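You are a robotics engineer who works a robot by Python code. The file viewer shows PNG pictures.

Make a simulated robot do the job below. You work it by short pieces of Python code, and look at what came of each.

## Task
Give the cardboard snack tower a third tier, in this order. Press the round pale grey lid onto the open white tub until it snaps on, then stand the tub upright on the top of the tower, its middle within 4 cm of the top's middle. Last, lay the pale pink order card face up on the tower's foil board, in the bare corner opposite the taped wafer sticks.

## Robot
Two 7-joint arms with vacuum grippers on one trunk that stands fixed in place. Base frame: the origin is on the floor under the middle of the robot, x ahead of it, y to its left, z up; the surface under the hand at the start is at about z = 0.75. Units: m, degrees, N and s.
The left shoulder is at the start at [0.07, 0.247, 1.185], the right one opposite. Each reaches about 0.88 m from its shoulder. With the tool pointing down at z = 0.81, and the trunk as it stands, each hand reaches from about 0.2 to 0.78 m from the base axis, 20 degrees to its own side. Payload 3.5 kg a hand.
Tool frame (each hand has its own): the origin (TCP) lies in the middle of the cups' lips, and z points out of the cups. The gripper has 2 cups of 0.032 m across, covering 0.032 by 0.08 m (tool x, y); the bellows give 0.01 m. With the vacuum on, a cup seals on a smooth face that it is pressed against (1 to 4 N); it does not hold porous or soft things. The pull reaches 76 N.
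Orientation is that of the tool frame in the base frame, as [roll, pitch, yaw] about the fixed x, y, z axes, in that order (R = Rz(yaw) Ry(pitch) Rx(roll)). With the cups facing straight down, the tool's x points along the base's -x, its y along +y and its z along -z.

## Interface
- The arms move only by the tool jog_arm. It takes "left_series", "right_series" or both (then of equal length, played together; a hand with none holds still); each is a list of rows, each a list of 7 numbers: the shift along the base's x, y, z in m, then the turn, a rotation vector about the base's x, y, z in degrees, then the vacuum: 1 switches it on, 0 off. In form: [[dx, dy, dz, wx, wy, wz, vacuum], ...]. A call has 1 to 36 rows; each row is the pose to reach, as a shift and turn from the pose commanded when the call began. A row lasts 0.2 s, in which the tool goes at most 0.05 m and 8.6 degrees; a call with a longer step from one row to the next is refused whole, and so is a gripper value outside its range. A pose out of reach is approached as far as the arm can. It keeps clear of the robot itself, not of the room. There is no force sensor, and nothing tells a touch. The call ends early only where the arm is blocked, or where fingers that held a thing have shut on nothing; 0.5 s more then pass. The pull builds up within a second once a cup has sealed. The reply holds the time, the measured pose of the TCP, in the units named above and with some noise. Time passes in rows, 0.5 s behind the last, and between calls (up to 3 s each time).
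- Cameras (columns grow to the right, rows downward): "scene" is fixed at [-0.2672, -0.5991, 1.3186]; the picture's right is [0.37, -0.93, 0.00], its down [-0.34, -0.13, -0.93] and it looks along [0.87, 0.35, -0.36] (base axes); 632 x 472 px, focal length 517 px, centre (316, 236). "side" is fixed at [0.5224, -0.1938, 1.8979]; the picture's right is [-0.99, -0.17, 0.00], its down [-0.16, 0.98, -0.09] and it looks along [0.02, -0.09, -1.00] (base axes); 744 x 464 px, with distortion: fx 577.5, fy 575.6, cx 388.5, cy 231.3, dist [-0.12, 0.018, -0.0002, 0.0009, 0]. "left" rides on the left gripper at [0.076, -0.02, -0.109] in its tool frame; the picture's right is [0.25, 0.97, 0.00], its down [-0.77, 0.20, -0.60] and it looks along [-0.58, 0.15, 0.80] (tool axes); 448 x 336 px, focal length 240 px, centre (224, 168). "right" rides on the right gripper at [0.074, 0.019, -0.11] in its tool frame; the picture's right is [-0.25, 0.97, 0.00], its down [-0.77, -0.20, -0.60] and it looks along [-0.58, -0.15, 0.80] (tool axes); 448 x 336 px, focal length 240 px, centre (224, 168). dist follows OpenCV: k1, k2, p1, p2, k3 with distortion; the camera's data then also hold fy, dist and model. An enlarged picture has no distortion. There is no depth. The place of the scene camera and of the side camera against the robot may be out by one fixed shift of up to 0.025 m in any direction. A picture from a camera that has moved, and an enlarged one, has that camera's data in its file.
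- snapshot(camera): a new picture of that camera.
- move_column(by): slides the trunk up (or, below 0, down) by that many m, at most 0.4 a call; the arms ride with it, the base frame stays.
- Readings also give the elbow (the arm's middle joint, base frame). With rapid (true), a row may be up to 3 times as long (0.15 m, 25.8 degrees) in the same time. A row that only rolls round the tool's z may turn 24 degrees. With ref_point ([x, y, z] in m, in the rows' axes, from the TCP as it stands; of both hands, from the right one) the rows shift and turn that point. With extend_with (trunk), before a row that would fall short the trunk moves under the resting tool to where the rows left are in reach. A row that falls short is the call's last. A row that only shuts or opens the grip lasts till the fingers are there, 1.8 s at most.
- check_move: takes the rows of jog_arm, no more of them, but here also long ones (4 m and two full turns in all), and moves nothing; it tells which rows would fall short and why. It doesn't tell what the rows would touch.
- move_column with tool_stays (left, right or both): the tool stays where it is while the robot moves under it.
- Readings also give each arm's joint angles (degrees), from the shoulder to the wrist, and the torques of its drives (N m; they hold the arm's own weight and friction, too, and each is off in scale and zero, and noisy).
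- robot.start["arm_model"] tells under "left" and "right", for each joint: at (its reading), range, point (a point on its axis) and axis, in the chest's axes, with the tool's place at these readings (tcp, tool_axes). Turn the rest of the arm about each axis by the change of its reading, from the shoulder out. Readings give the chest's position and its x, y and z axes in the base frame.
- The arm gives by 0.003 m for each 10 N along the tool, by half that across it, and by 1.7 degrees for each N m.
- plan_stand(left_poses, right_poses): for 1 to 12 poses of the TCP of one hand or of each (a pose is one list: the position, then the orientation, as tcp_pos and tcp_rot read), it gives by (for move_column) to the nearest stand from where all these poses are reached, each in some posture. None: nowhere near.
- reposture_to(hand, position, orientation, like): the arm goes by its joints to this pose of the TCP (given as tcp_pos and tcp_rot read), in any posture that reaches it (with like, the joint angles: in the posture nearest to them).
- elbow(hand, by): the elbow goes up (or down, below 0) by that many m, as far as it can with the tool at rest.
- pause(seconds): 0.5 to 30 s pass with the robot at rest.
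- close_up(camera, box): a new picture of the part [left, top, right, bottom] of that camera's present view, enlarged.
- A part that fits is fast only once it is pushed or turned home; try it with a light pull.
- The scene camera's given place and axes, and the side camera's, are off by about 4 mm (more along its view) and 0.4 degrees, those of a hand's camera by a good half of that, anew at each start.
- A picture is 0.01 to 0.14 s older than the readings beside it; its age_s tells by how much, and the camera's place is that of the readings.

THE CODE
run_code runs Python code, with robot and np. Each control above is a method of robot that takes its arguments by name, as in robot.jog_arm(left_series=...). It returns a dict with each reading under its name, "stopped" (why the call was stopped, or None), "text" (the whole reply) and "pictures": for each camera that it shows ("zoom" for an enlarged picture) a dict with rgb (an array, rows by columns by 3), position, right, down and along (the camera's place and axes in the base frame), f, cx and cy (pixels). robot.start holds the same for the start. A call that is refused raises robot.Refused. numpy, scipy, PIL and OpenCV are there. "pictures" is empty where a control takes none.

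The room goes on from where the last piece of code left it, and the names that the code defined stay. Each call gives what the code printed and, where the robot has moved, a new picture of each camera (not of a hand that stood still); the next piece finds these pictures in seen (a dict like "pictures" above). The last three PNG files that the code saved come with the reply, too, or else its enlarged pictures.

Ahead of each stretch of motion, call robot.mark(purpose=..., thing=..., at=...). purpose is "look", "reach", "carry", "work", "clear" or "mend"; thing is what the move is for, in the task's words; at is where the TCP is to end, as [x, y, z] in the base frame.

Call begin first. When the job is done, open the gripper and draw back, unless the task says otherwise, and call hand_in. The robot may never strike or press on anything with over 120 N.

Request:
begin()

```text
The code runs in /workdir/runs/start0.
clock: 0.0
left_tcp_pos: [0.4576, -0.0395, 1.3109]
left_tcp_rot: [180.0, 0.0, -179.9]
left_joint angles: [161.2, -11.8, 45.4, 74.2, 43.5, -82.3, 3.1]
left_joint torques: [13.15, 9.27, 0.23, -7.17, 0.01, -0.02, 0.04]
left_elbow: [0.2, 0.1533, 1.5024]
right_tcp_pos: [0.4316, -0.4665, 1.2189]
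right_tcp_rot: [-180.0, 0.1, -180.0]
right_joint angles: [155.5, -4.9, -56.6, 100.3, -50.3, -59.6, -7.4]
right_joint torques: [15.69, -2.77, -1.91, -8.67, 0.0, 0.08, 0.14]
right_elbow: [0.2345, -0.2407, 1.5046]
trunk travel left (down, up): [-0.681, 0.159]
chest position: [0.0002, -0.0007, 1.1861]
chest axes: [[1.0, 0.0, -0.0001], [0.0, 1.0, 0.0001], [0.0001, -0.0001, 1.0]]
at 0 s; pictures: scene, right, left, side
```

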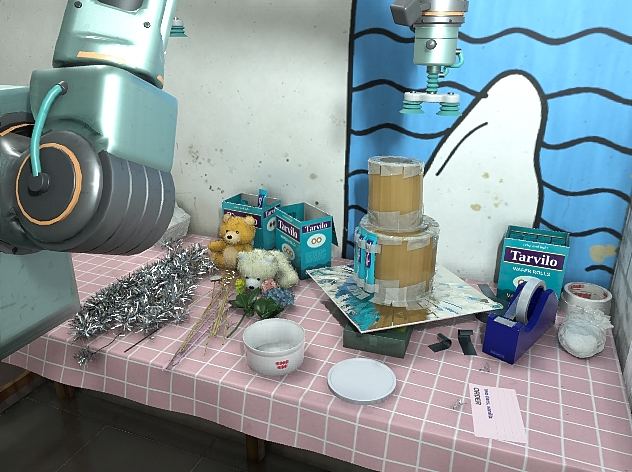

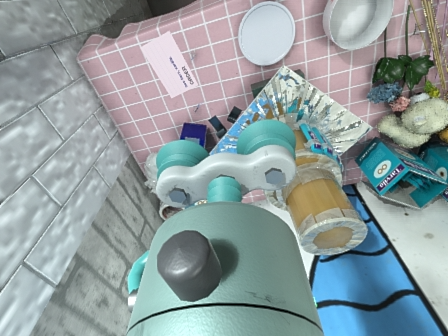

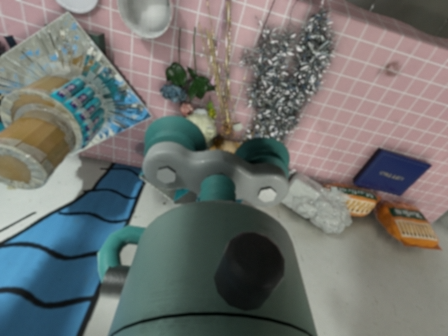

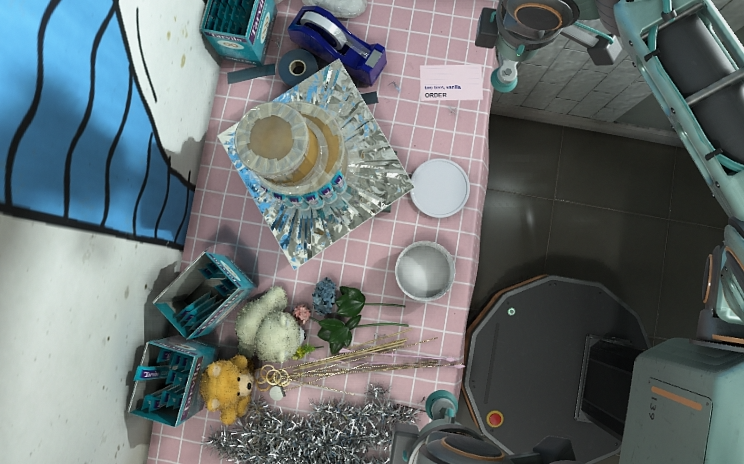

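```python
import numpy as np, cv2
from PIL import Image
print(robot.start.keys())
for k,p in robot.start['pictures'].items():
    print(k,{a:(b if a!='rgb' else b.shape) for a,b in p.items()})
print(robot.start['arm_model'])
def save(p,name):
    Image.fromarray(p['rgb'] if isinstance(p,dict) else p).save(name)
z1=robot.close_up(camera='side',box=[200,40,430,280])
z2=robot.close_up(camera='side',box=[370,140,500,320])
z3=robot.close_up(camera='scene',box=[290,140,530,370])
for i,z in enumerate([z1,z2,z3]):
    print({a:(b if a!='rgb' else b.shape) for a,b in z['pictures']['zoom'].items()})
    save(z['pictures']['zoom'],f'z{i}.png')
```

```text
dict_keys(['stopped', 'text', 'clock', 'left_tcp_pos', 'left_tcp_rot', 'left_joint angles', 'left_joint torques', 'left_elbow', 'right_tcp_pos', 'right_tcp_rot', 'right_joint angles', 'right_joint torques', 'right_elbow', 'trunk travel left (down, up)', 'chest position', 'chest axes', 'pictures', 'arm_model'])
scene {'position': array([-0.2672, -0.5991,  1.3186]), 'right': array([ 0.3713, -0.9285,  0.    ]), 'down': array([-0.3368, -0.1347, -0.9319]), 'along': array([ 0.8653,  0.346 , -0.3628]), 'f': 517.2, 'cx': 316.0, 'cy': 236.0, 'age_s': 0.034, 'rgb': (472, 632, 3)}
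right {'position': array([ 0.356 , -0.4451,  1.3287]), 'right': array([ 0.2542,  0.9672, -0.0019]), 'down': array([ 0.7715, -0.2015,  0.6035]), 'along': array([ 0.5833, -0.1548, -0.7974]), 'f': 240.1, 'cx': 224.0, 'cy': 168.0, 'age_s': 0.03, 'rgb': (336, 448, 3)}
left {'position': array([ 0.3823, -0.0575,  1.4199]), 'right': array([-2.532e-01,  9.674e-01, -1.000e-04]), 'down': array([0.7707, 0.2018, 0.6044]), 'along': array([ 0.5846,  0.153 , -0.7967]), 'f': 240.1, 'cx': 224.0, 'cy': 168.0, 'age_s': 0.023, 'rgb': (336, 448, 3)}
side {'position': array([ 0.5224, -0.1938,  1.8979]), 'right': array([-0.9863, -0.1652,  0.    ]), 'down': array([-0.1645,  0.9821, -0.0914]), 'along': array([ 0.0151, -0.0902, -0.9958]), 'f': 577.5, 'cx': 388.5, 'cy': 231.3, 'fy': 575.6, 'dist': array([-0.12  ,  0.018 , -0.0002,  0.0009,  0.    ]), 'model': 'radial', 'age_s': 0.047, 'rgb': (464, 744, 3)}
{'left': {'at': [161.25, -11.82, 45.36, 74.2, 43.51, -82.27, 3.07], 'range': [[-66.0, 170.0], [-23.0, 147.0], [-147.0, 147.0], [2.0, 144.0], [-84.0, 84.0], [-115.0, 115.0], [-172.0, 172.0]], 'point': [[0.0699, 0.1744, 0.0001], [0.0699, 0.2469, 0.0], [0.1036, 0.2249, 0.0994], [0.2014, 0.1521, 0.3199], [0.3799, -0.034, 0.3257], [0.4568, -0.0381, 0.3152], [0.4568, -0.0381, 0.2602]], 'axis': [[0.0, -1.0, 0.0001], [-0.947, 0.0, 0.3214], [-0.3145, 0.2048, -0.9269], [0.7201, 0.6877, -0.0924], [0.1342, -0.0073, 0.9909], [-0.0535, -0.9986, -0.0001], [-0.0001, -0.0001, 1.0]], 'slides': [False, False, False, False, False, False, False], 'tcp': [0.4568, -0.0381, 0.1252], 'tool_axes': [[-1.0, 0.0, -0.0001], [0.0, 1.0, 0.0001], [0.0001, 0.0001, -1.0]]}, 'right': {'at': [155.48, -4.9, -56.6, 100.28, -50.28, -59.64, -7.37], 'range': [[-66.0, 170.0], [-23.0, 147.0], [-147.0, 147.0], [2.0, 144.0], [-84.0, 84.0], [-115.0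, 115.0], [-172.0, 172.0]], 'point': [[0.0699, -0.174, 0.0001], [0.0699, -0.2465, 0.0001], [0.1142, -0.2374, 0.0973], [0.234, -0.2419, 0.3189], [0.3644, -0.4573, 0.2631], [0.4308, -0.466, 0.2238], [0.4308, -0.466, 0.1688]], 'axis': [[0.0, -1.0, 0.0001], [0.9099, -0.0001, -0.4149], [0.4134, 0.0855, 0.9065], [0.7401, 0.5484, -0.3892], [-0.5014, 0.0644, -0.8628], [-0.1282, -0.9917, 0.0005], [-0.0001, -0.0005, -1.0]], 'slides': [False, False, False, False, False, False, False], 'tcp': [0.4308, -0.4661, 0.0338], 'tool_axes': [[-1.0, 0.0, 0.0001], [0.0, 1.0, -0.0005], [-0.0001, -0.0005, -1.0]]}}
{'position': array([ 0.5224, -0.1938,  1.8979]), 'right': array([-0.9863, -0.1652,  0.    ]), 'down': array([-0.1645,  0.9821, -0.0914]), 'along': array([ 0.0151, -0.0902, -0.9958]), 'f': 1080.3, 'cx': 513.9, 'cy': 368.9, 'age_s': 0.047, 'rgb': (462, 744, 3)}
{'position': array([ 0.5224, -0.1938,  1.8979]), 'right': array([-0.9863, -0.1652,  0.    ]), 'down': array([-0.1645,  0.9821, -0.0914]), 'along': array([ 0.0151, -0.0902, -0.9958]), 'f': 1466.4, 'cx': 253.0, 'cy': 234.1, 'age_s': 0.047, 'rgb': (462, 744, 3)}
{'position': array([-0.2672, -0.5991,  1.3186]), 'right': array([ 0.3713, -0.9285,  0.    ]), 'down': array([-0.3368, -0.1347, -0.9319]), 'along': array([ 0.8653,  0.346 , -0.3628]), 'f': 1061.3, 'cx': 123.1, 'cy': 197.0, 'age_s': 0.034, 'rgb': (472, 632, 3)}
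at 0 s; pictures: z0.png, z1.png, z2.png
```

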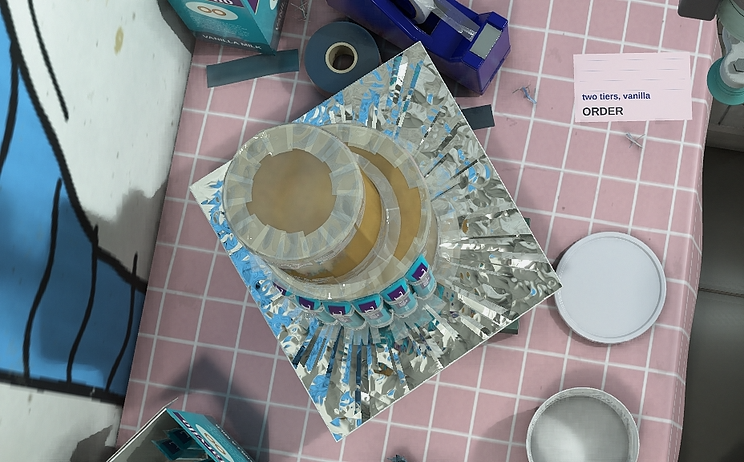

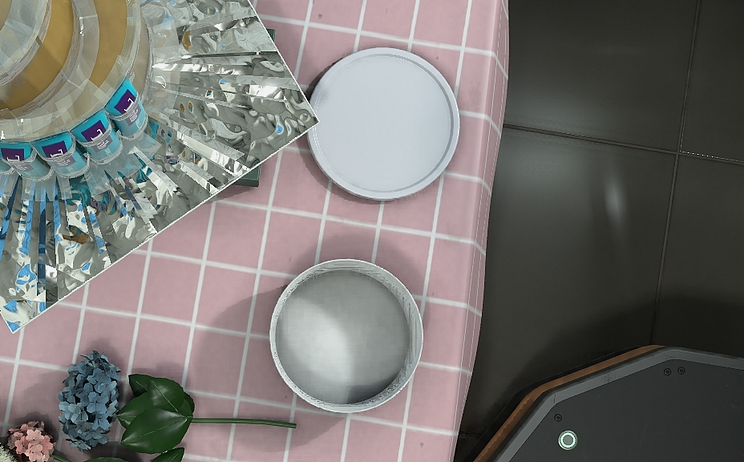

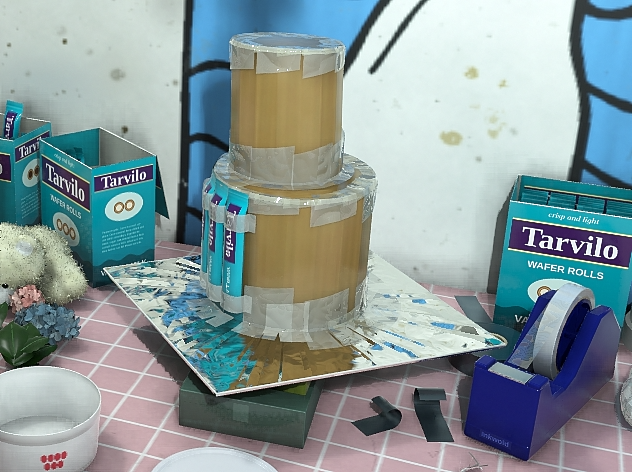

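```python
def cu(cam,box,name=None):
    z=robot.close_up(camera=cam,box=box)['pictures']['zoom']
    if name: save(z,name)
    return z
s_tl=cu('scene',[230,300,410,420],'a.png')
s_card=cu('scene',[430,360,560,460],'b.png')
r_tl=cu('right',[220,0,410,110],'c.png')
for z in (s_tl,s_card,r_tl): print({a:(b if a!='rgb' else b.shape) for a,b in z.items()})
```

```text
{'position': array([-0.2672, -0.5991,  1.3186]), 'right': array([ 0.3713, -0.9285,  0.    ]), 'down': array([-0.3368, -0.1347, -0.9319]), 'along': array([ 0.8653,  0.346 , -0.3628]), 'f': 1815.8, 'cx': 302.0, 'cy': -199.4, 'age_s': 0.034, 'rgb': (472, 632, 3)}
{'position': array([-0.2672, -0.5991,  1.3186]), 'right': array([ 0.3713, -0.9285,  0.    ]), 'down': array([-0.3368, -0.1347, -0.9319]), 'along': array([ 0.8653,  0.346 , -0.3628]), 'f': 2441.0, 'cx': -528.9, 'cy': -585.3, 'age_s': 0.034, 'rgb': (472, 632, 3)}
{'position': array([ 0.356 , -0.4451,  1.3287]), 'right': array([ 0.2542,  0.9672, -0.0019]), 'down': array([ 0.7715, -0.2015,  0.6035]), 'along': array([ 0.5833, -0.1548, -0.7974]), 'f': 566.2, 'cx': 9.4, 'cy': 396.1, 'age_s': 0.03, 'rgb': (336, 448, 3)}
at 0 s; pictures: a.png, b.png, c.png
```

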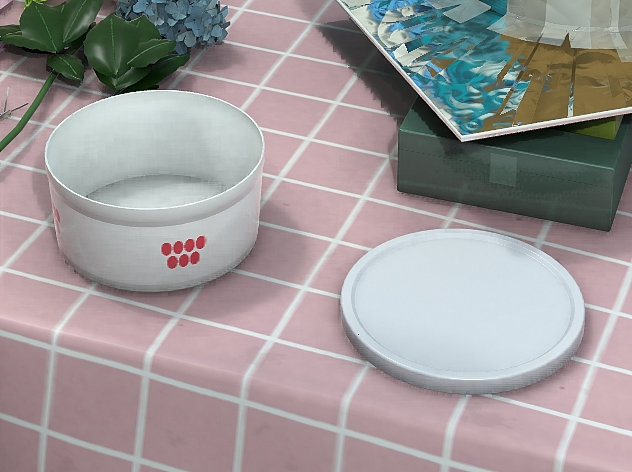

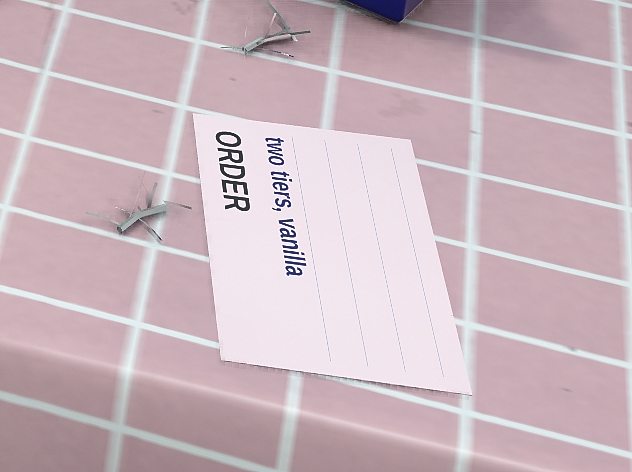

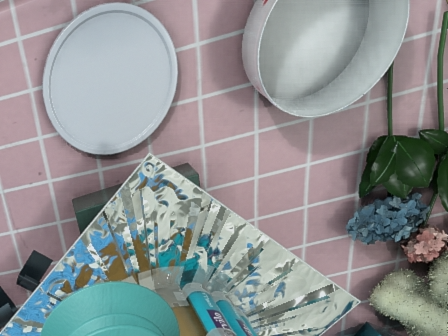

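```python
P0=robot.start['pictures']
def ray(p,u,v):
    x=(u-p['cx'])/p['f']; y=(v-p['cy'])/p.get('fy',p['f'])
    if 'dist' in p:
        K=np.array([[p['f'],0,p['cx']],[0,p['fy'],p['cy']],[0,0,1]])
        x,y=cv2.undistortPoints(np.array([[[u,v]]],float),K,p['dist'])[0,0]
    d=x*p['right']+y*p['down']+p['along']
    return p['position'],d/np.linalg.norm(d)
def onz(p,u,v,z):
    o,d=ray(p,u,v); return o+d*(z-o[2])/d[2]
def proj(p,X):
    r=np.asarray(X,float)-p['position']
    x=r@p['right']/(r@p['along']); y=r@p['down']/(r@p['along'])
    if 'dist' in p:
        k1,k2,p1,p2,k3=p['dist']; r2=x*x+y*y; s=1+k1*r2+k2*r2*r2
        x,y=x*s+2*p1*x*y+p2*(r2+2*x*x), y*s+p1*(r2+2*y*y)+2*p2*x*y
    return np.stack([p['cx']+p['f']*x,p['cy']+p.get('fy',p['f'])*y],-1)
def tri(obs):
    A=np.zeros((3,3));b=np.zeros(3);rs=[]
    for p,u,v in obs:
        o,d=ray(p,u,v);M=np.eye(3)-np.outer(d,d);A+=M;b+=M@o;rs.append((o,M))
    X=np.linalg.solve(A,b)
    return X,[round(float(np.linalg.norm(M@(X-o))),4) for o,M in rs]
Z1=z1['pictures']['zoom'];Z2=z2['pictures']['zoom'];Z3=z3['pictures']['zoom']
print('board near',tri([(Z2,319,121),(s_tl,463,136)]), tri([(Z2,319,121),(s_tl,463,136),(r_tl,150,153)]))
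for a,b in [((573,121),(193,113)),((692,120),(221,359)),((690,52),(472,395)),((574,54),(410,140))]:
    print('card',tri([(Z1,*a),(s_card,*b)]))
print('board L',tri([(Z1,336,441),(Z3,103,268)]))
print('board R',tri([(Z1,420,42),(Z3,508,342)]))
r_card=cu('right',[130,20,240,105],'a.png')
r_tow=cu('right',[220,60,400,260],'b.png')
l_tow=cu('left',[0,0,200,190],'c.png')
```

```text
board near (array([ 0.50386025, -0.38038525,  0.82580335]), [0.0015, 0.0015]) (array([ 0.50418872, -0.37471696,  0.82844422]), [0.0065, 0.0052, 0.0108])
card (array([ 0.52050973, -0.57180083,  0.75555922]), [0.0023, 0.0023])
card (array([ 0.39362895, -0.59419183,  0.75667863]), [0.002, 0.002])
card (array([ 0.40725392, -0.66891043,  0.75632433]), [0.0022, 0.0022])
card (array([ 0.53162911, -0.64584205,  0.75682246]), [0.0019, 0.0019])
board L (array([ 0.69992596, -0.19003035,  0.8269409 ]), [0.0012, 0.0012])
board R (array([ 0.68924844, -0.60745255,  0.82676706]), [0.0009, 0.0009])
at 0 s; pictures: a.png, b.png, c.png
```

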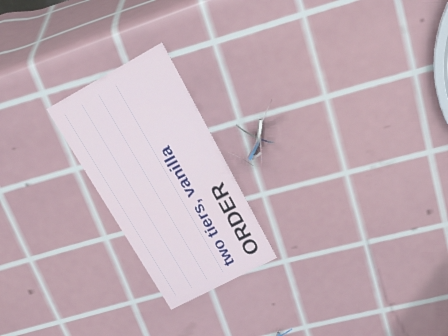

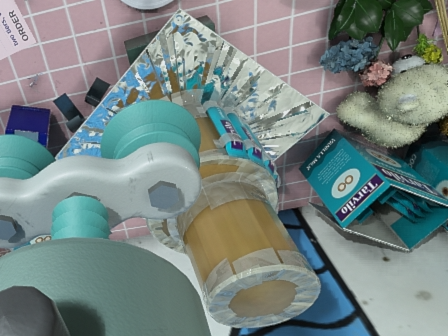

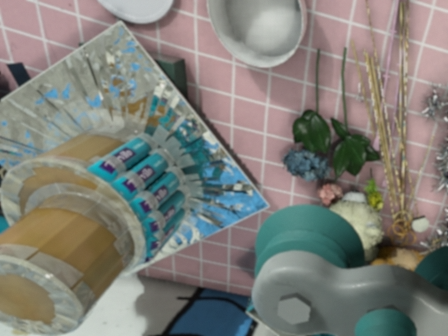

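```python
from PIL import ImageDraw
def zoomat(cam,X,mag=6,P=None):
    p=(P or P0)[cam]; H,W=p['rgb'].shape[:2]
    u,v=proj(p,X); w,h=W/mag/2,H/mag/2
    u=min(max(u,w),W-w); v=min(max(v,h),H-h)
    return cu(cam,[int(round(u-w)),int(round(v-h)),int(round(u+w)),int(round(v+h))])
def tile(z,X,half=75,sc=2,label=''):
    u,v=proj(z,X); u0,v0=int(round(u))-half,int(round(v))-half
    im=Image.fromarray(z['rgb']).crop((u0,v0,u0+2*half,v0+2*half)).resize((2*half*sc,2*half*sc),Image.BICUBIC)
    d=ImageDraw.Draw(im); d.text((3,3),label,fill=(255,255,0))
    return im,(u0,v0,sc)
def montage(ims,cols,name):
    w,h=ims[0].size; rows=(len(ims)+cols-1)//cols
    M=Image.new('RGB',(w*cols,h*rows))
    for i,im in enumerate(ims): M.paste(im,((i%cols)*w,(i//cols)*h))
    M.save(name)
pts={'bn':[0.504,-0.380,0.826],'bl':[0.700,-0.190,0.827],'br':[0.689,-0.607,0.827],
 'c1':[0.5205,-0.572,0.756],'c2':[0.3936,-0.594,0.756],'c3':[0.407,-0.669,0.756],'c4':[0.5316,-0.646,0.756]}
items=[('bn','scene'),('bn','side'),('bn','right'),('bn','left'),('bl','scene'),('bl','side'),('bl','right'),('bl','left'),('br','scene'),('br','side')]
items2=[(c,cam) for cam in ('scene','side','right') for c in ('c1','c2','c3','c4')]
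T={}
for name,its in (('a.png',items),('b.png',items2)):
    ims=[]
    for i,(n,cam) in enumerate(its):
        z=zoomat(cam,pts[n]); im,o=tile(z,pts[n],label=n+' '+cam); ims.append(im); T[n,cam]=(z,o,((i%4)*300,(i//4)*300))
    montage(ims,4,name)
s_grip=zoomat('scene',robot.start['right_tcp_pos']); save(s_grip,'c.png')
t=np.array(robot.start['right_tcp_pos'])
print(proj(s_grip,t),proj(s_grip,t+[0,.024,0]),proj(s_grip,t-[0,.024,0]))
```

```text
[317.08438039 234.60205481] [210.68596748 228.84778334] [426.08747626 240.49719354]
at 0 s; pictures: a.png, b.png, c.png
```

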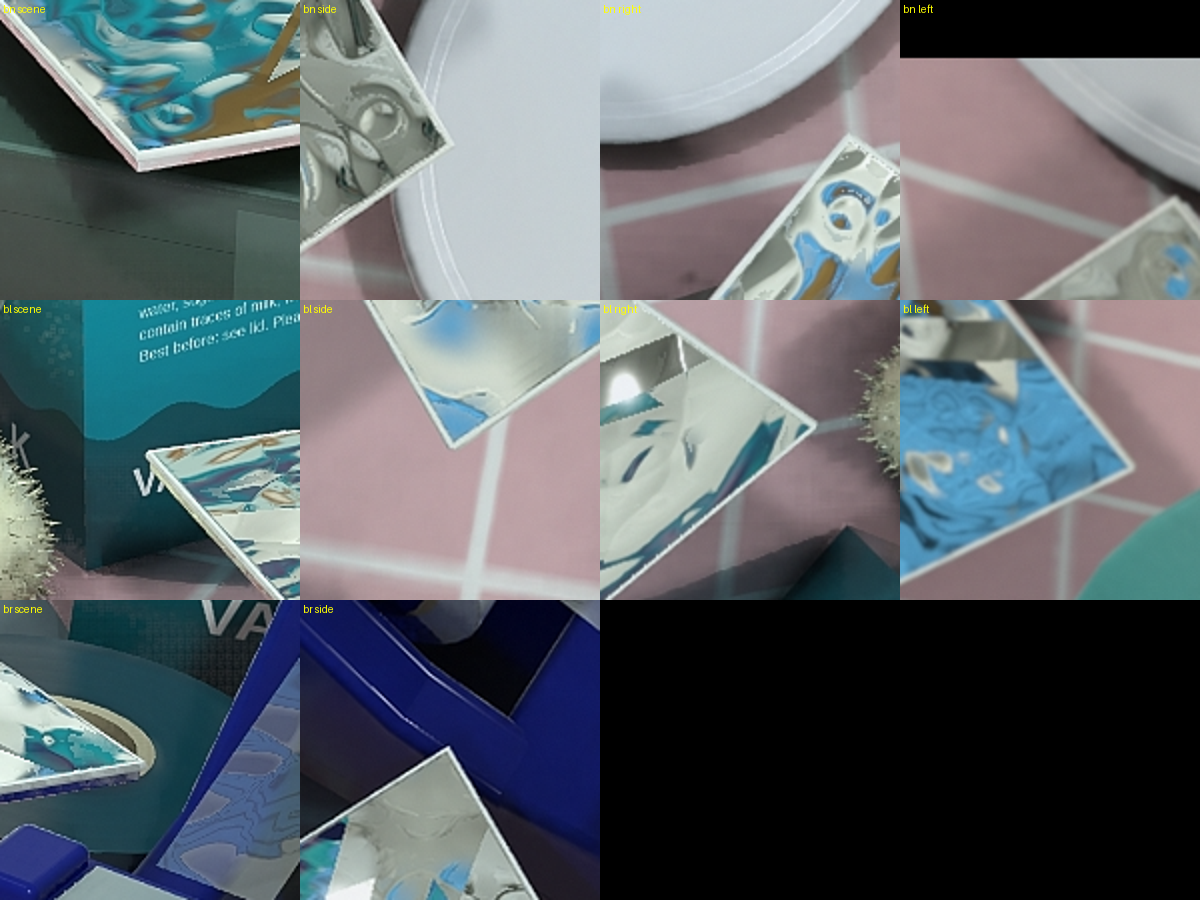

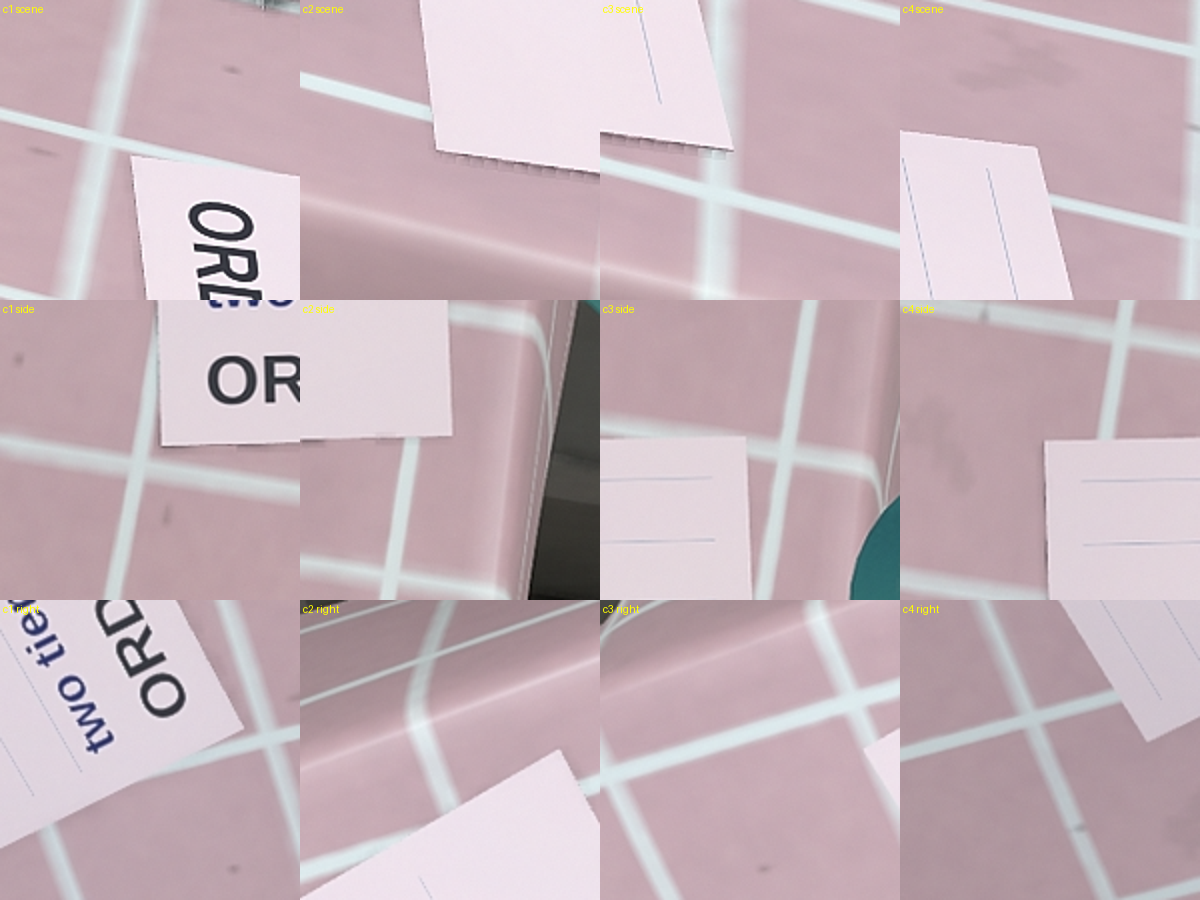

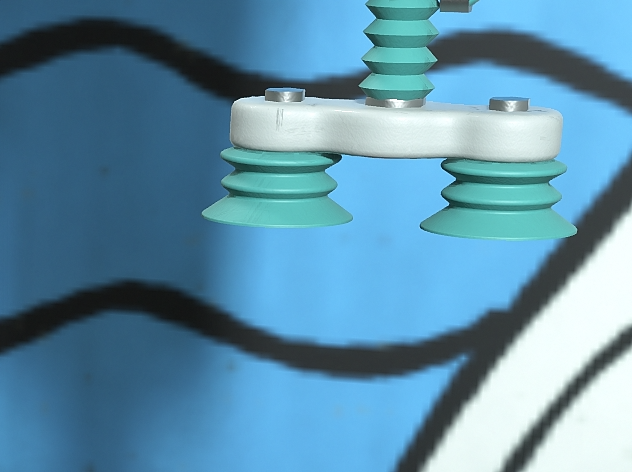

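```python
from scipy.spatial.transform import Rotation as Rot
def Rrpy(r): return Rot.from_euler('xyz',r,degrees=True).as_matrix()
def pick(n,cam,u,v):
    z,(u0,v0,sc),(ox,oy)=T[n,cam]
    return (z,u0+(u-ox)/sc,v0+(v-oy)/sc)
OBS=[]
for n,cam,u,v in [('bn','scene',139,154),('bn','side',454,144),('bn','right',850,134),('bn','left',1176,196),
 ('bl','scene',146,452),('bl','side',453,447),('bl','right',817,426),('bl','left',1134,467),('br','scene',142,762),('br','side',448,746),
 ('c1','scene',131,156),('c2','scene',436,149),('c3','scene',733,150),('c4','scene',1037,147),
 ('c1','side',162,445),('c2','side',452,435),('c3','side',745,436),('c4','side',1045,441),
 ('c1','right',244,729),('c2','right',560,750),('c3','right',864,748),('c4','right',1147,741)]:
    OBS.append((n,cam)+pick(n,cam,u,v))
tl=np.array(robot.start['left_tcp_pos']); tr=np.array(robot.start['right_tcp_pos'])
pts.update({'Lp':tl+[0,.024,0],'Lm':tl-[0,.024,0],'Rp':tr+[0,.024,0],'Rm':tr-[0,.024,0]})
g1=zoomat('scene',tl); g2=zoomat('side',tl); g3=zoomat('side',tr)
for g,n,f in((g1,'L','a'),(g2,'L','b'),(g3,'R','c')):
    save(g,f+'.png'); print(proj(g,pts[n+'p']),proj(g,pts[n+'m']))
```

```text
[243.39487113 234.96787252] [392.76805678 235.60142189]
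[347.35852812 487.53852791] [391.26955951 207.077463  ]
[352.45385428 341.38489935] [385.72193741 125.92268547]
at 0 s; pictures: a.png, b.png, c.png
```

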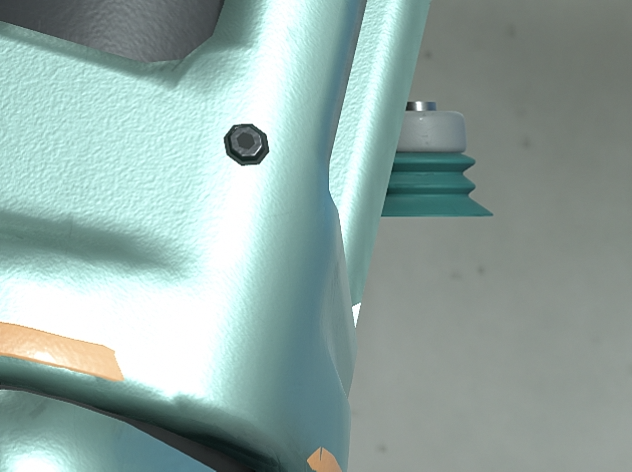

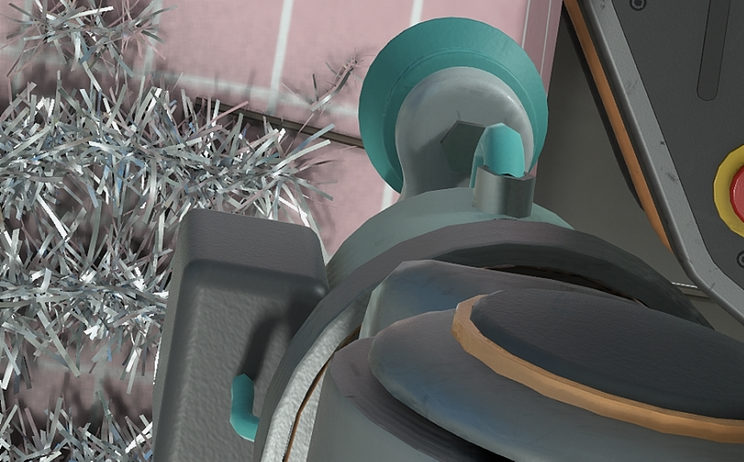

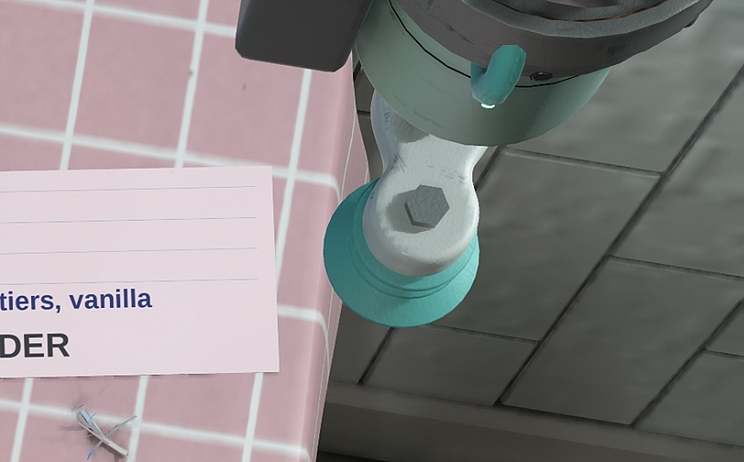

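```python
from scipy.optimize import least_squares
OBS+= [('Rp','scene',s_grip,277.5,214.5),('Rm','scene',s_grip,498.5,227.5),('Lm','scene',g1,431,214.5),('Lm','side',g2,453.5,111.5),('Rp','side',g3,401.5,249.5)]
CAMS=['scene','side','right','left']
def corr(p,c,tool=None):
    q=dict(p); R=Rot.from_rotvec(c[3:]).as_matrix()
    q['position']=p['position']+c[:3]
    for k in('right','down','along'): q[k]=R@p[k]
    return q
known={k:np.array(pts[k]) for k in('Rp','Rm','Lm')}
def BA(OBS,init,plane=()):
    names=sorted({o[0] for o in OBS}); idx={n:i for i,n in enumerate(names)}
    def un(x): return x[:3],x[3:27].reshape(4,6),x[27],x[28:].reshape(-1,3)
    def res(x,split=False):
        sh,C,zt,X=un(x); r=[]
        cc={c:C[i]+(np.r_[sh,0,0,0] if i<2 else 0) for i,c in enumerate(CAMS)}
        cache={}
        for n,cam,z,u,v in OBS:
            if id(z) not in cache: cache[id(z)]=corr(z,cc[cam])
            q=cache[id(z)]
            r+=list((proj(q,X[idx[n]])-[u,v])/q['f']/ (0.0004 if cam in('scene','side') else 0.0008))
        if split: return np.array(r),cc
        r+=list(sh/0.015)
        for i in range(4):
            r+=list(C[i,:3]/(0.003 if i<2 else 0.0016))+list(C[i,3:]/np.radians(0.3 if i<2 else 0.18))
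        for k in known: r+=list((X[idx[k]]-known[k])/0.0006)
        for k in plane: r.append((X[idx[k]][2]-zt)/0.0005)
        r+= [(X[idx['bn']][2]-X[idx[k]][2])/0.002 for k in('bl','br')]
        return np.array(r)
    x0=np.r_[np.zeros(27),0.75,np.concatenate([init[n] for n in names])]
    s=least_squares(res,x0,x_scale=0.001,loss='soft_l1',f_scale=2)
    sh,C,zt,X=un(s.x); r,cc=res(s.x,True)
    print('shift',sh.round(4),'zt',zt,'rms',np.sqrt((r**2).mean()))
    for i,c in enumerate(CAMS): print(c,C[i,:3].round(4),np.degrees(C[i,3:]).round(2))
    cov=np.linalg.inv(s.jac.T@s.jac); sd=np.sqrt(np.diag(cov))
    print('sd zt',sd[27],'sd bn',sd[28+3*idx['bn']:][:3])
    return cc,{n:X[idx[n]] for n in names},zt
CC,XX,ZT=BA(OBS,pts,plane=['c1','c2','c3','c4'])
for k,v in XX.items(): print(k,v.round(4))
def ortho(p,z,x0=0.33,x1=0.75,y0=-0.75,y1=0.0,res=0.001):
    xs=np.arange(x1,x0,-res); ys=np.arange(y1,y0,-res)
    G=np.stack(np.broadcast_arrays(xs[:,None],ys[None,:],z),-1)
    uv=proj(p,G).astype(np.float32)
    return cv2.remap(p['rgb'],uv[...,0]-.5,uv[...,1]-.5,cv2.INTER_CUBIC)
montage([Image.fromarray(ortho(corr(P0[c],CC[c]),ZT)) for c in CAMS],2,'a.png')
```

```text
shift [ 0.0066  0.0161 -0.0038] zt 0.7492949458500865 rms 0.24780459053417278
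scene [-0.0001 -0.0014  0.002 ] [-0.08  0.22  0.13]
side [ 0.0004  0.002  -0.0021] [ 0.06 -0.01 -0.15]
right [ 0.0001 -0.0004  0.0022] [ 0.07 -0.1  -0.04]
left [ 0.001   0.0005 -0.    ] [ 0.09 -0.15  0.03]
sd zt 0.002147593463780192 sd bn [0.00119866 0.000815   0.0016466 ]
Lm [ 0.4575 -0.0636  1.3108]
Rm [ 0.4316 -0.4905  1.2187]
Rp [ 0.4315 -0.4425  1.2189]
bl [ 0.7069 -0.1717  0.8185]
bn [ 0.5098 -0.362   0.8185]
br [ 0.6958 -0.5899  0.818 ]
c1 [ 0.5248 -0.554   0.7494]
c2 [ 0.4    -0.5771  0.7493]
c3 [ 0.4138 -0.6519  0.7492]
c4 [ 0.5386 -0.6287  0.7493]
at 0 s; pictures: a.png
```

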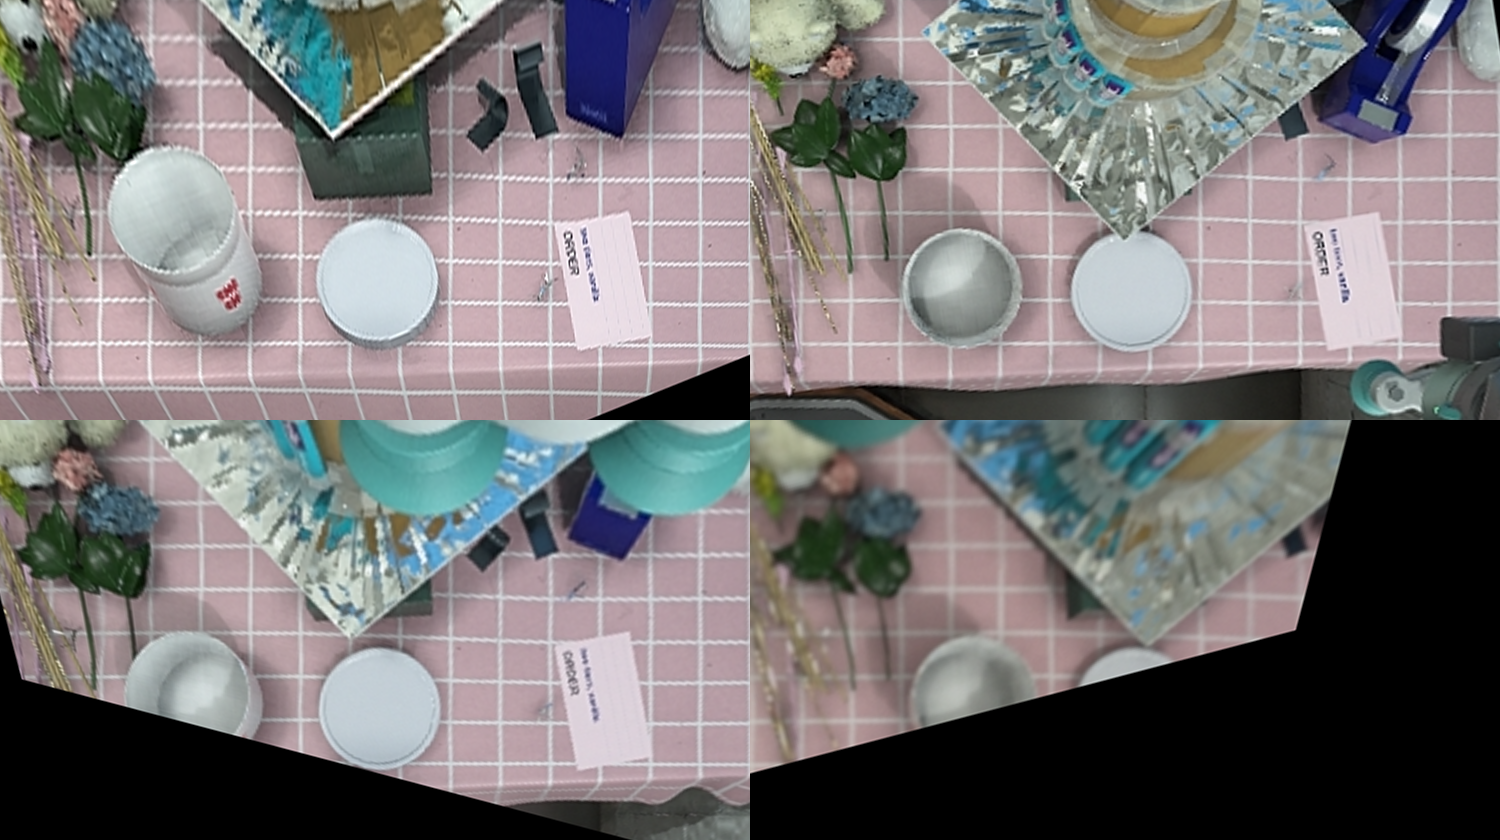

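```python
PC={c:corr(P0[c],CC[c]) for c in CAMS}
def zc(cam,X,mag=6): return corr(zoomat(cam,X,mag,PC),CC[cam])
lid0=np.array([0.459,-0.38,0.76]); tub0=np.array([0.466,-0.21,0.81])
ZL={c:zc(c,lid0,m) for c,m in(('scene',6),('side',6),('right',4.5))}
ZU={c:zc(c,tub0-[0,0,.02],m) for c,m in(('scene',6),('side',6),('right',4.5),('left',5))}
def padim(z):
    im=Image.new('RGB',(744,472)); im.paste(Image.fromarray(z['rgb'] if isinstance(z,dict) else z),(0,0)); return im
montage([padim(z) for z in ZL.values()],2,'a.png')
montage([padim(z) for z in ZU.values()],2,'b.png')
```

```text
at 0 s; pictures: a.png, b.png
```

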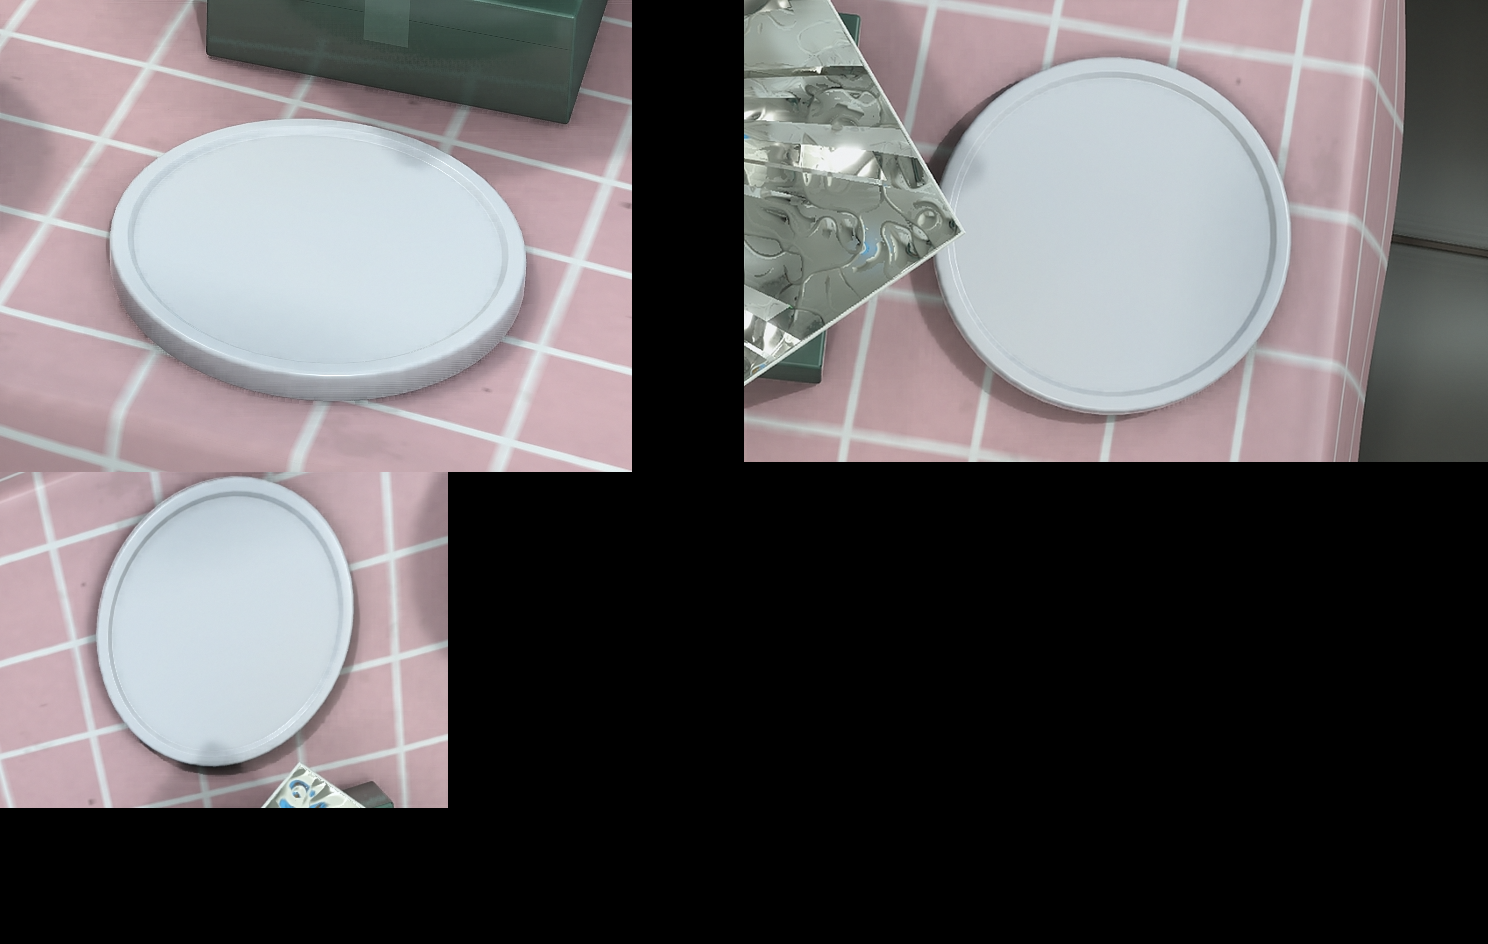

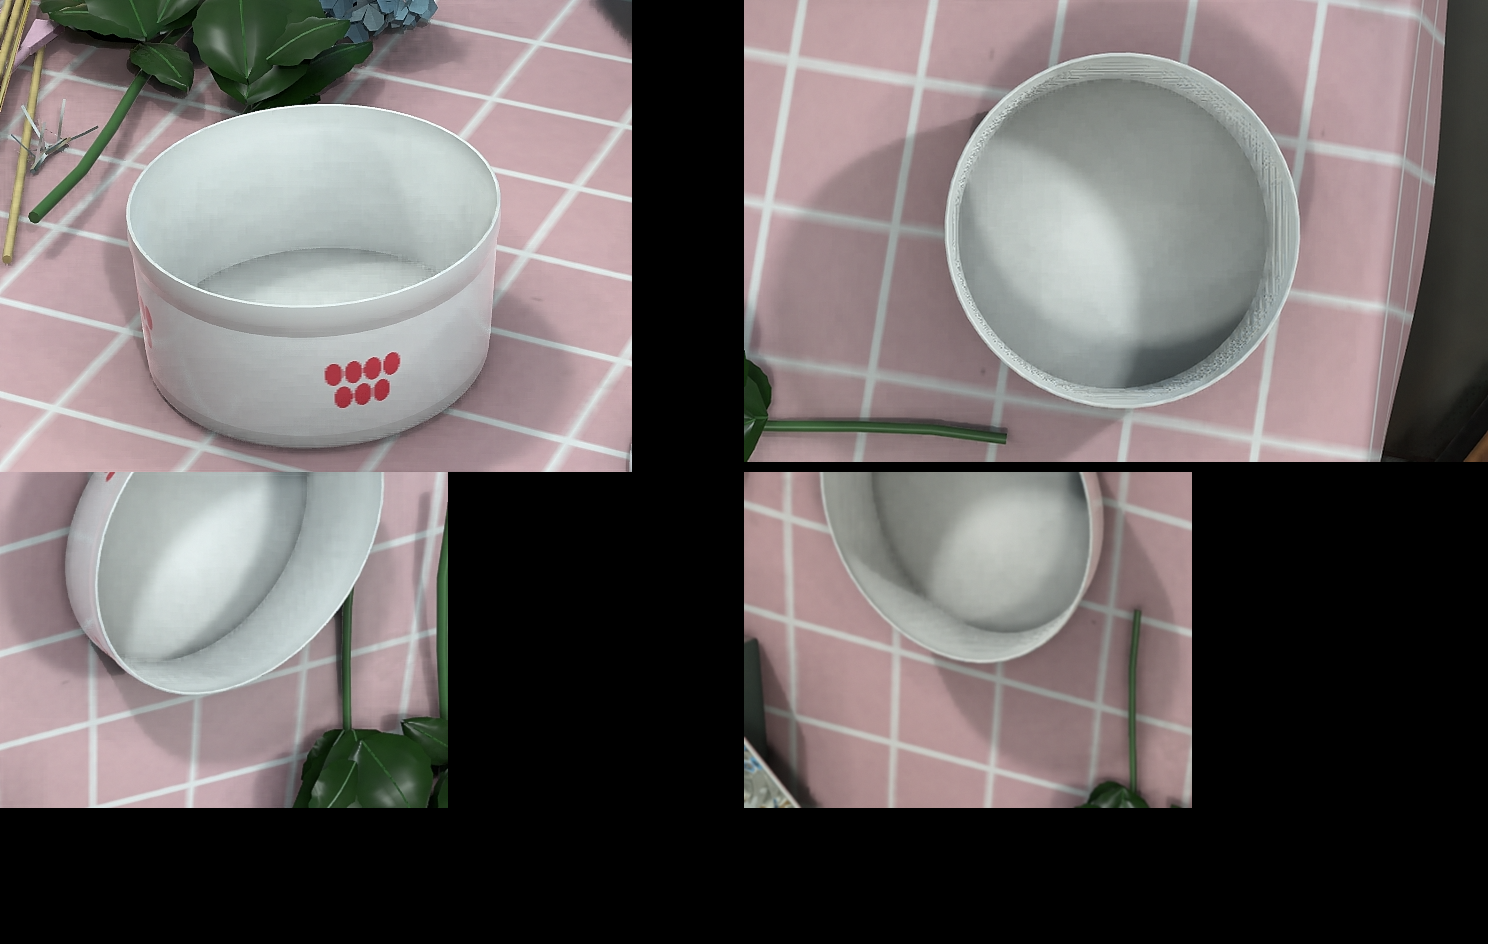

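```python
def fitcirc(obs,x0,fixz=None,fixr=None):
    def res(x):
        z=x[2] if fixz is None else fixz; rr=x[3] if fixr is None else fixr
        return np.array([np.linalg.norm(onz(p,u,v,z)[:2]-x[:2])-rr for p,l in obs for u,v in l])
    s=least_squares(res,x0,x_scale=0.001); return s.x.round(4),round(float(np.sqrt((s.fun**2).mean())),5)
def off(l,ox,oy): return [(u-ox,v-oy) for u,v in l]
lidobs=[(ZL['scene'],[(111,240),(318,119),(525,252),(318,377),(200,139),(440,145)]),
 (ZL['side'],off([(1113,57),(1290,233),(1113,410),(987,110),(1238,109),(1238,358),(988,358)],744,0)),
 (ZL['right'],off([(242,477),(353,600),(97,640),(210,766)],0,472))]
print('lid',fitcirc(lidobs,[*lid0,0.06]))
tubobs=[(ZU['scene'],[(127,213),(325,104),(500,197),(305,307)]),
 (ZU['side'],off([(945,230),(1122,52),(1300,230),(1122,408)],744,0)),
 (ZU['right'],off([(96,590),(193,694),(383,480)],0,472)),
 (ZU['left'],off([(821,480),(985,663),(1091,535)],744,472))]
print('tub',fitcirc(tubobs,[*tub0,0.056]))
def circ(c,r,n=120):
    a=np.linspace(0,2*np.pi,n); return np.stack([c[0]+r*np.cos(a),c[1]+r*np.sin(a),np.full(n,c[2])],-1)
def draw(z,curves,cols=((255,0,0),(0,200,0),(0,0,255),(255,255,0))):
    im=z['rgb'].copy()
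    for i,c in enumerate(curves):
        for u,v in proj(z,c):
            cv2.circle(im,(int((u-.5)*16),int((v-.5)*16)),10,cols[i%len(cols)],-1,cv2.LINE_AA,4)
    return im
LID=fitcirc(lidobs,[*lid0,0.06])[0]; TUB=fitcirc(tubobs,[*tub0,0.056])[0]
montage([padim(draw(z,[circ(LID,LID[3]),circ([*LID[:2],ZT],LID[3])])) for z in list(ZL.values())[:2]]+[padim(draw(z,[circ(TUB,TUB[3]),circ([*TUB[:2],ZT],TUB[3]-.003)])) for z in list(ZU.values())[:2]],2,'a.png')
top0,e=tri([(corr(Z1,CC['side']),293,190),(corr(Z3,CC['scene']),287,43)]);print(top0,e)
ZT_={c:zc(c,top0,m) for c,m in(('scene',6),('side',4.5),('right',4),('left',4))}
montage([padim(z) for z in ZT_.values()],2,'b.png')
```

```text
lid (array([ 0.4602, -0.3803,  0.7581,  0.0598]), 0.00061)
tub (array([ 0.4651, -0.2106,  0.8032,  0.0567]), 0.00041)
[ 0.73074153 -0.35605744  1.08025874] [0.0006, 0.0006]
at 0 s; pictures: a.png, b.png
```

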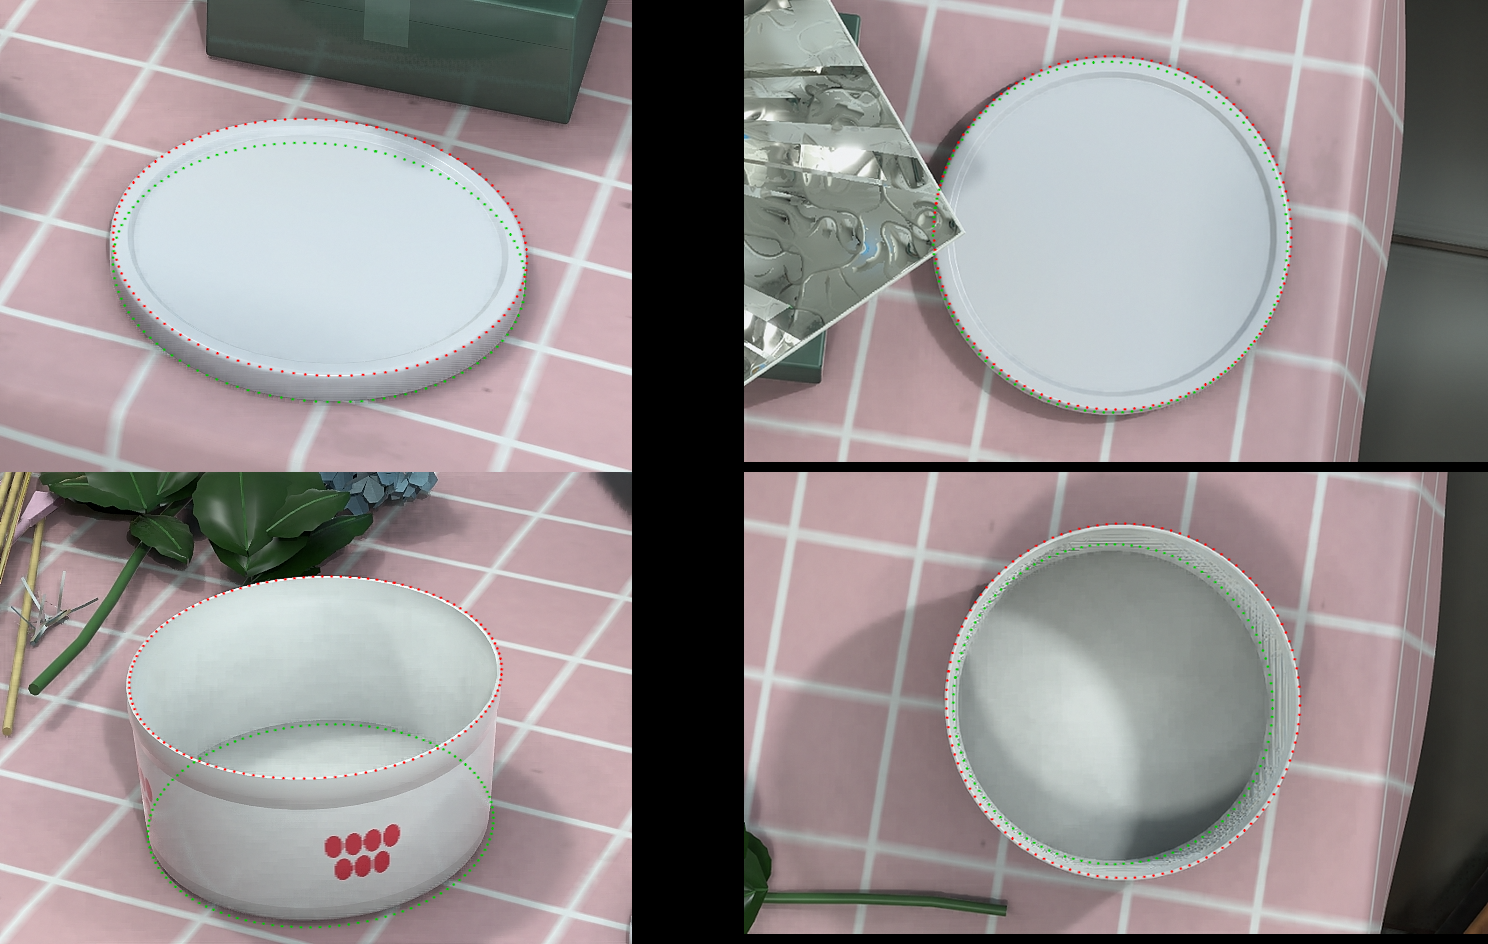

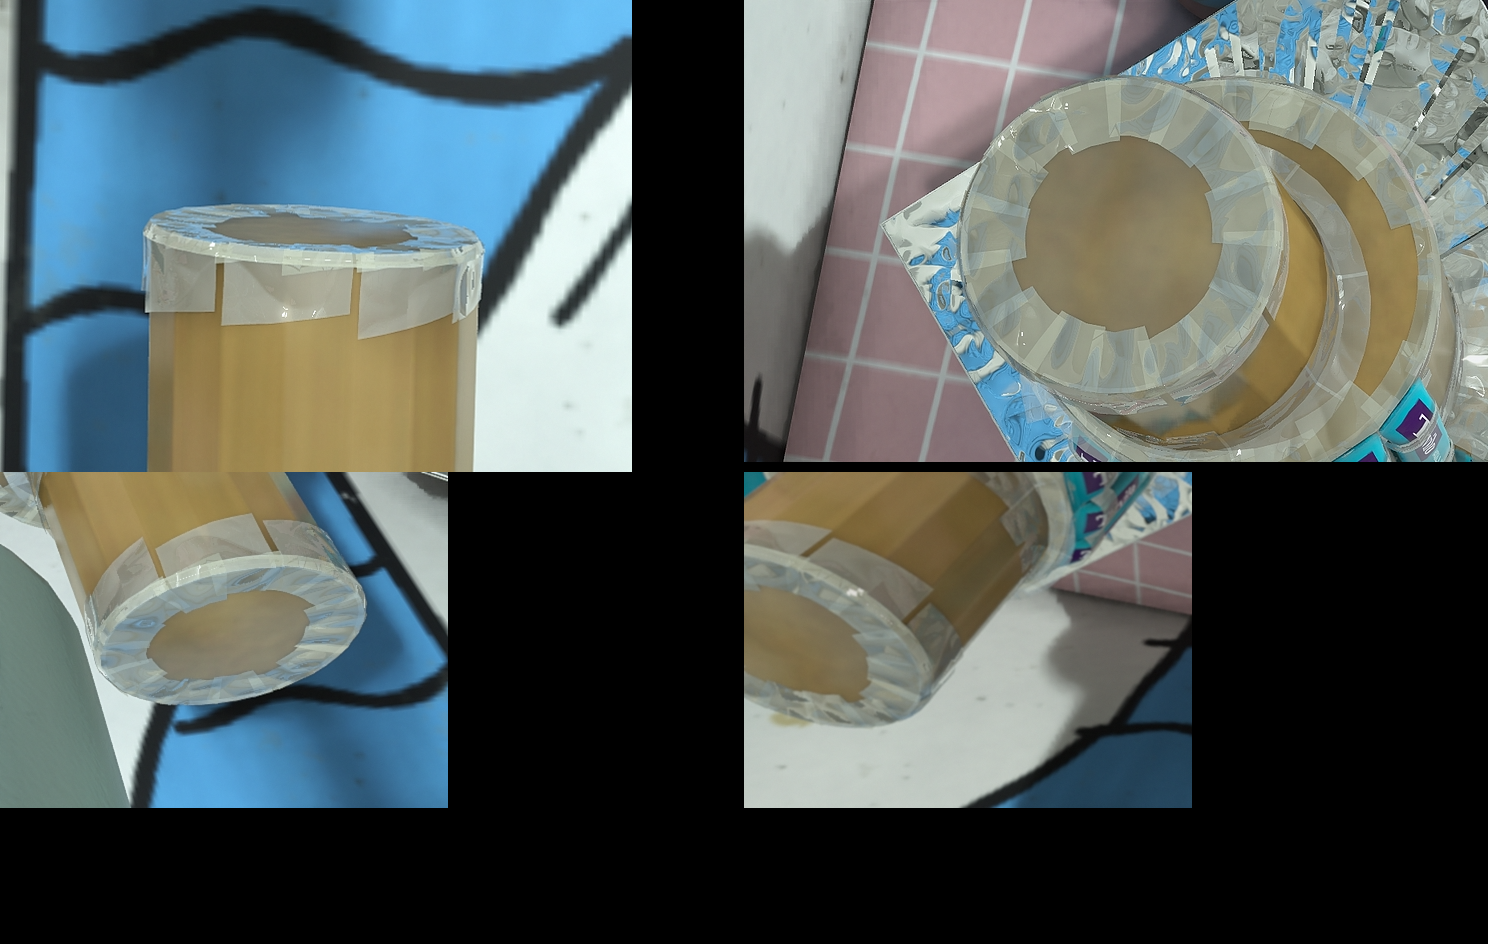

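```python
topobs=[(ZT_['scene'],[(145,228),(482,244),(300,205),(320,257)]),
 (ZT_['side'],off([(960,235),(1122,76),(1283,235),(1122,392),(1008,122),(1234,346),(1007,345),(1236,122)],744,0)),
 (ZT_['right'],off([(98,660),(366,605),(260,560),(190,704)],0,472))]
TOP=fitcirc(topobs,[*top0,0.055]);print(TOP);TOP=TOP[0]
bf=onz(ZT_['side'],882-744,222,0.8185);print('far',bf)
BC=(XX['bl']+XX['br'])/2;print(BC,(bf+XX['bn'])/2)
sb=zc('side',BC+[0,0,.03],2); sc_=zc('scene',BC+[0,0,.1],2)
cs=[circ(TOP,TOP[3]),circ([0.725,-0.378,0.8185],0.083),circ([0.725,-0.378,0.96],0.083)]
montage([padim(draw(z,cs)) for z in (sb,sc_,ZT_['scene'],ZT_['side'])],2,'a.png')
o=ortho(sb,0.8185,0.45,0.95,-0.7,-0.12,0.0005); save(o,'b.png')
save(zc('scene',[0.70,-0.55,0.82],4),'c.png')
```

```text
(array([ 0.7299, -0.3554,  1.0818,  0.0509]), 0.0056)
far [ 0.90025795 -0.40217912  0.8185    ]
[ 0.70139791 -0.38076229  0.81827046] [ 0.70503512 -0.38208467  0.81849817]
at 0 s; pictures: a.png, b.png, c.png
```

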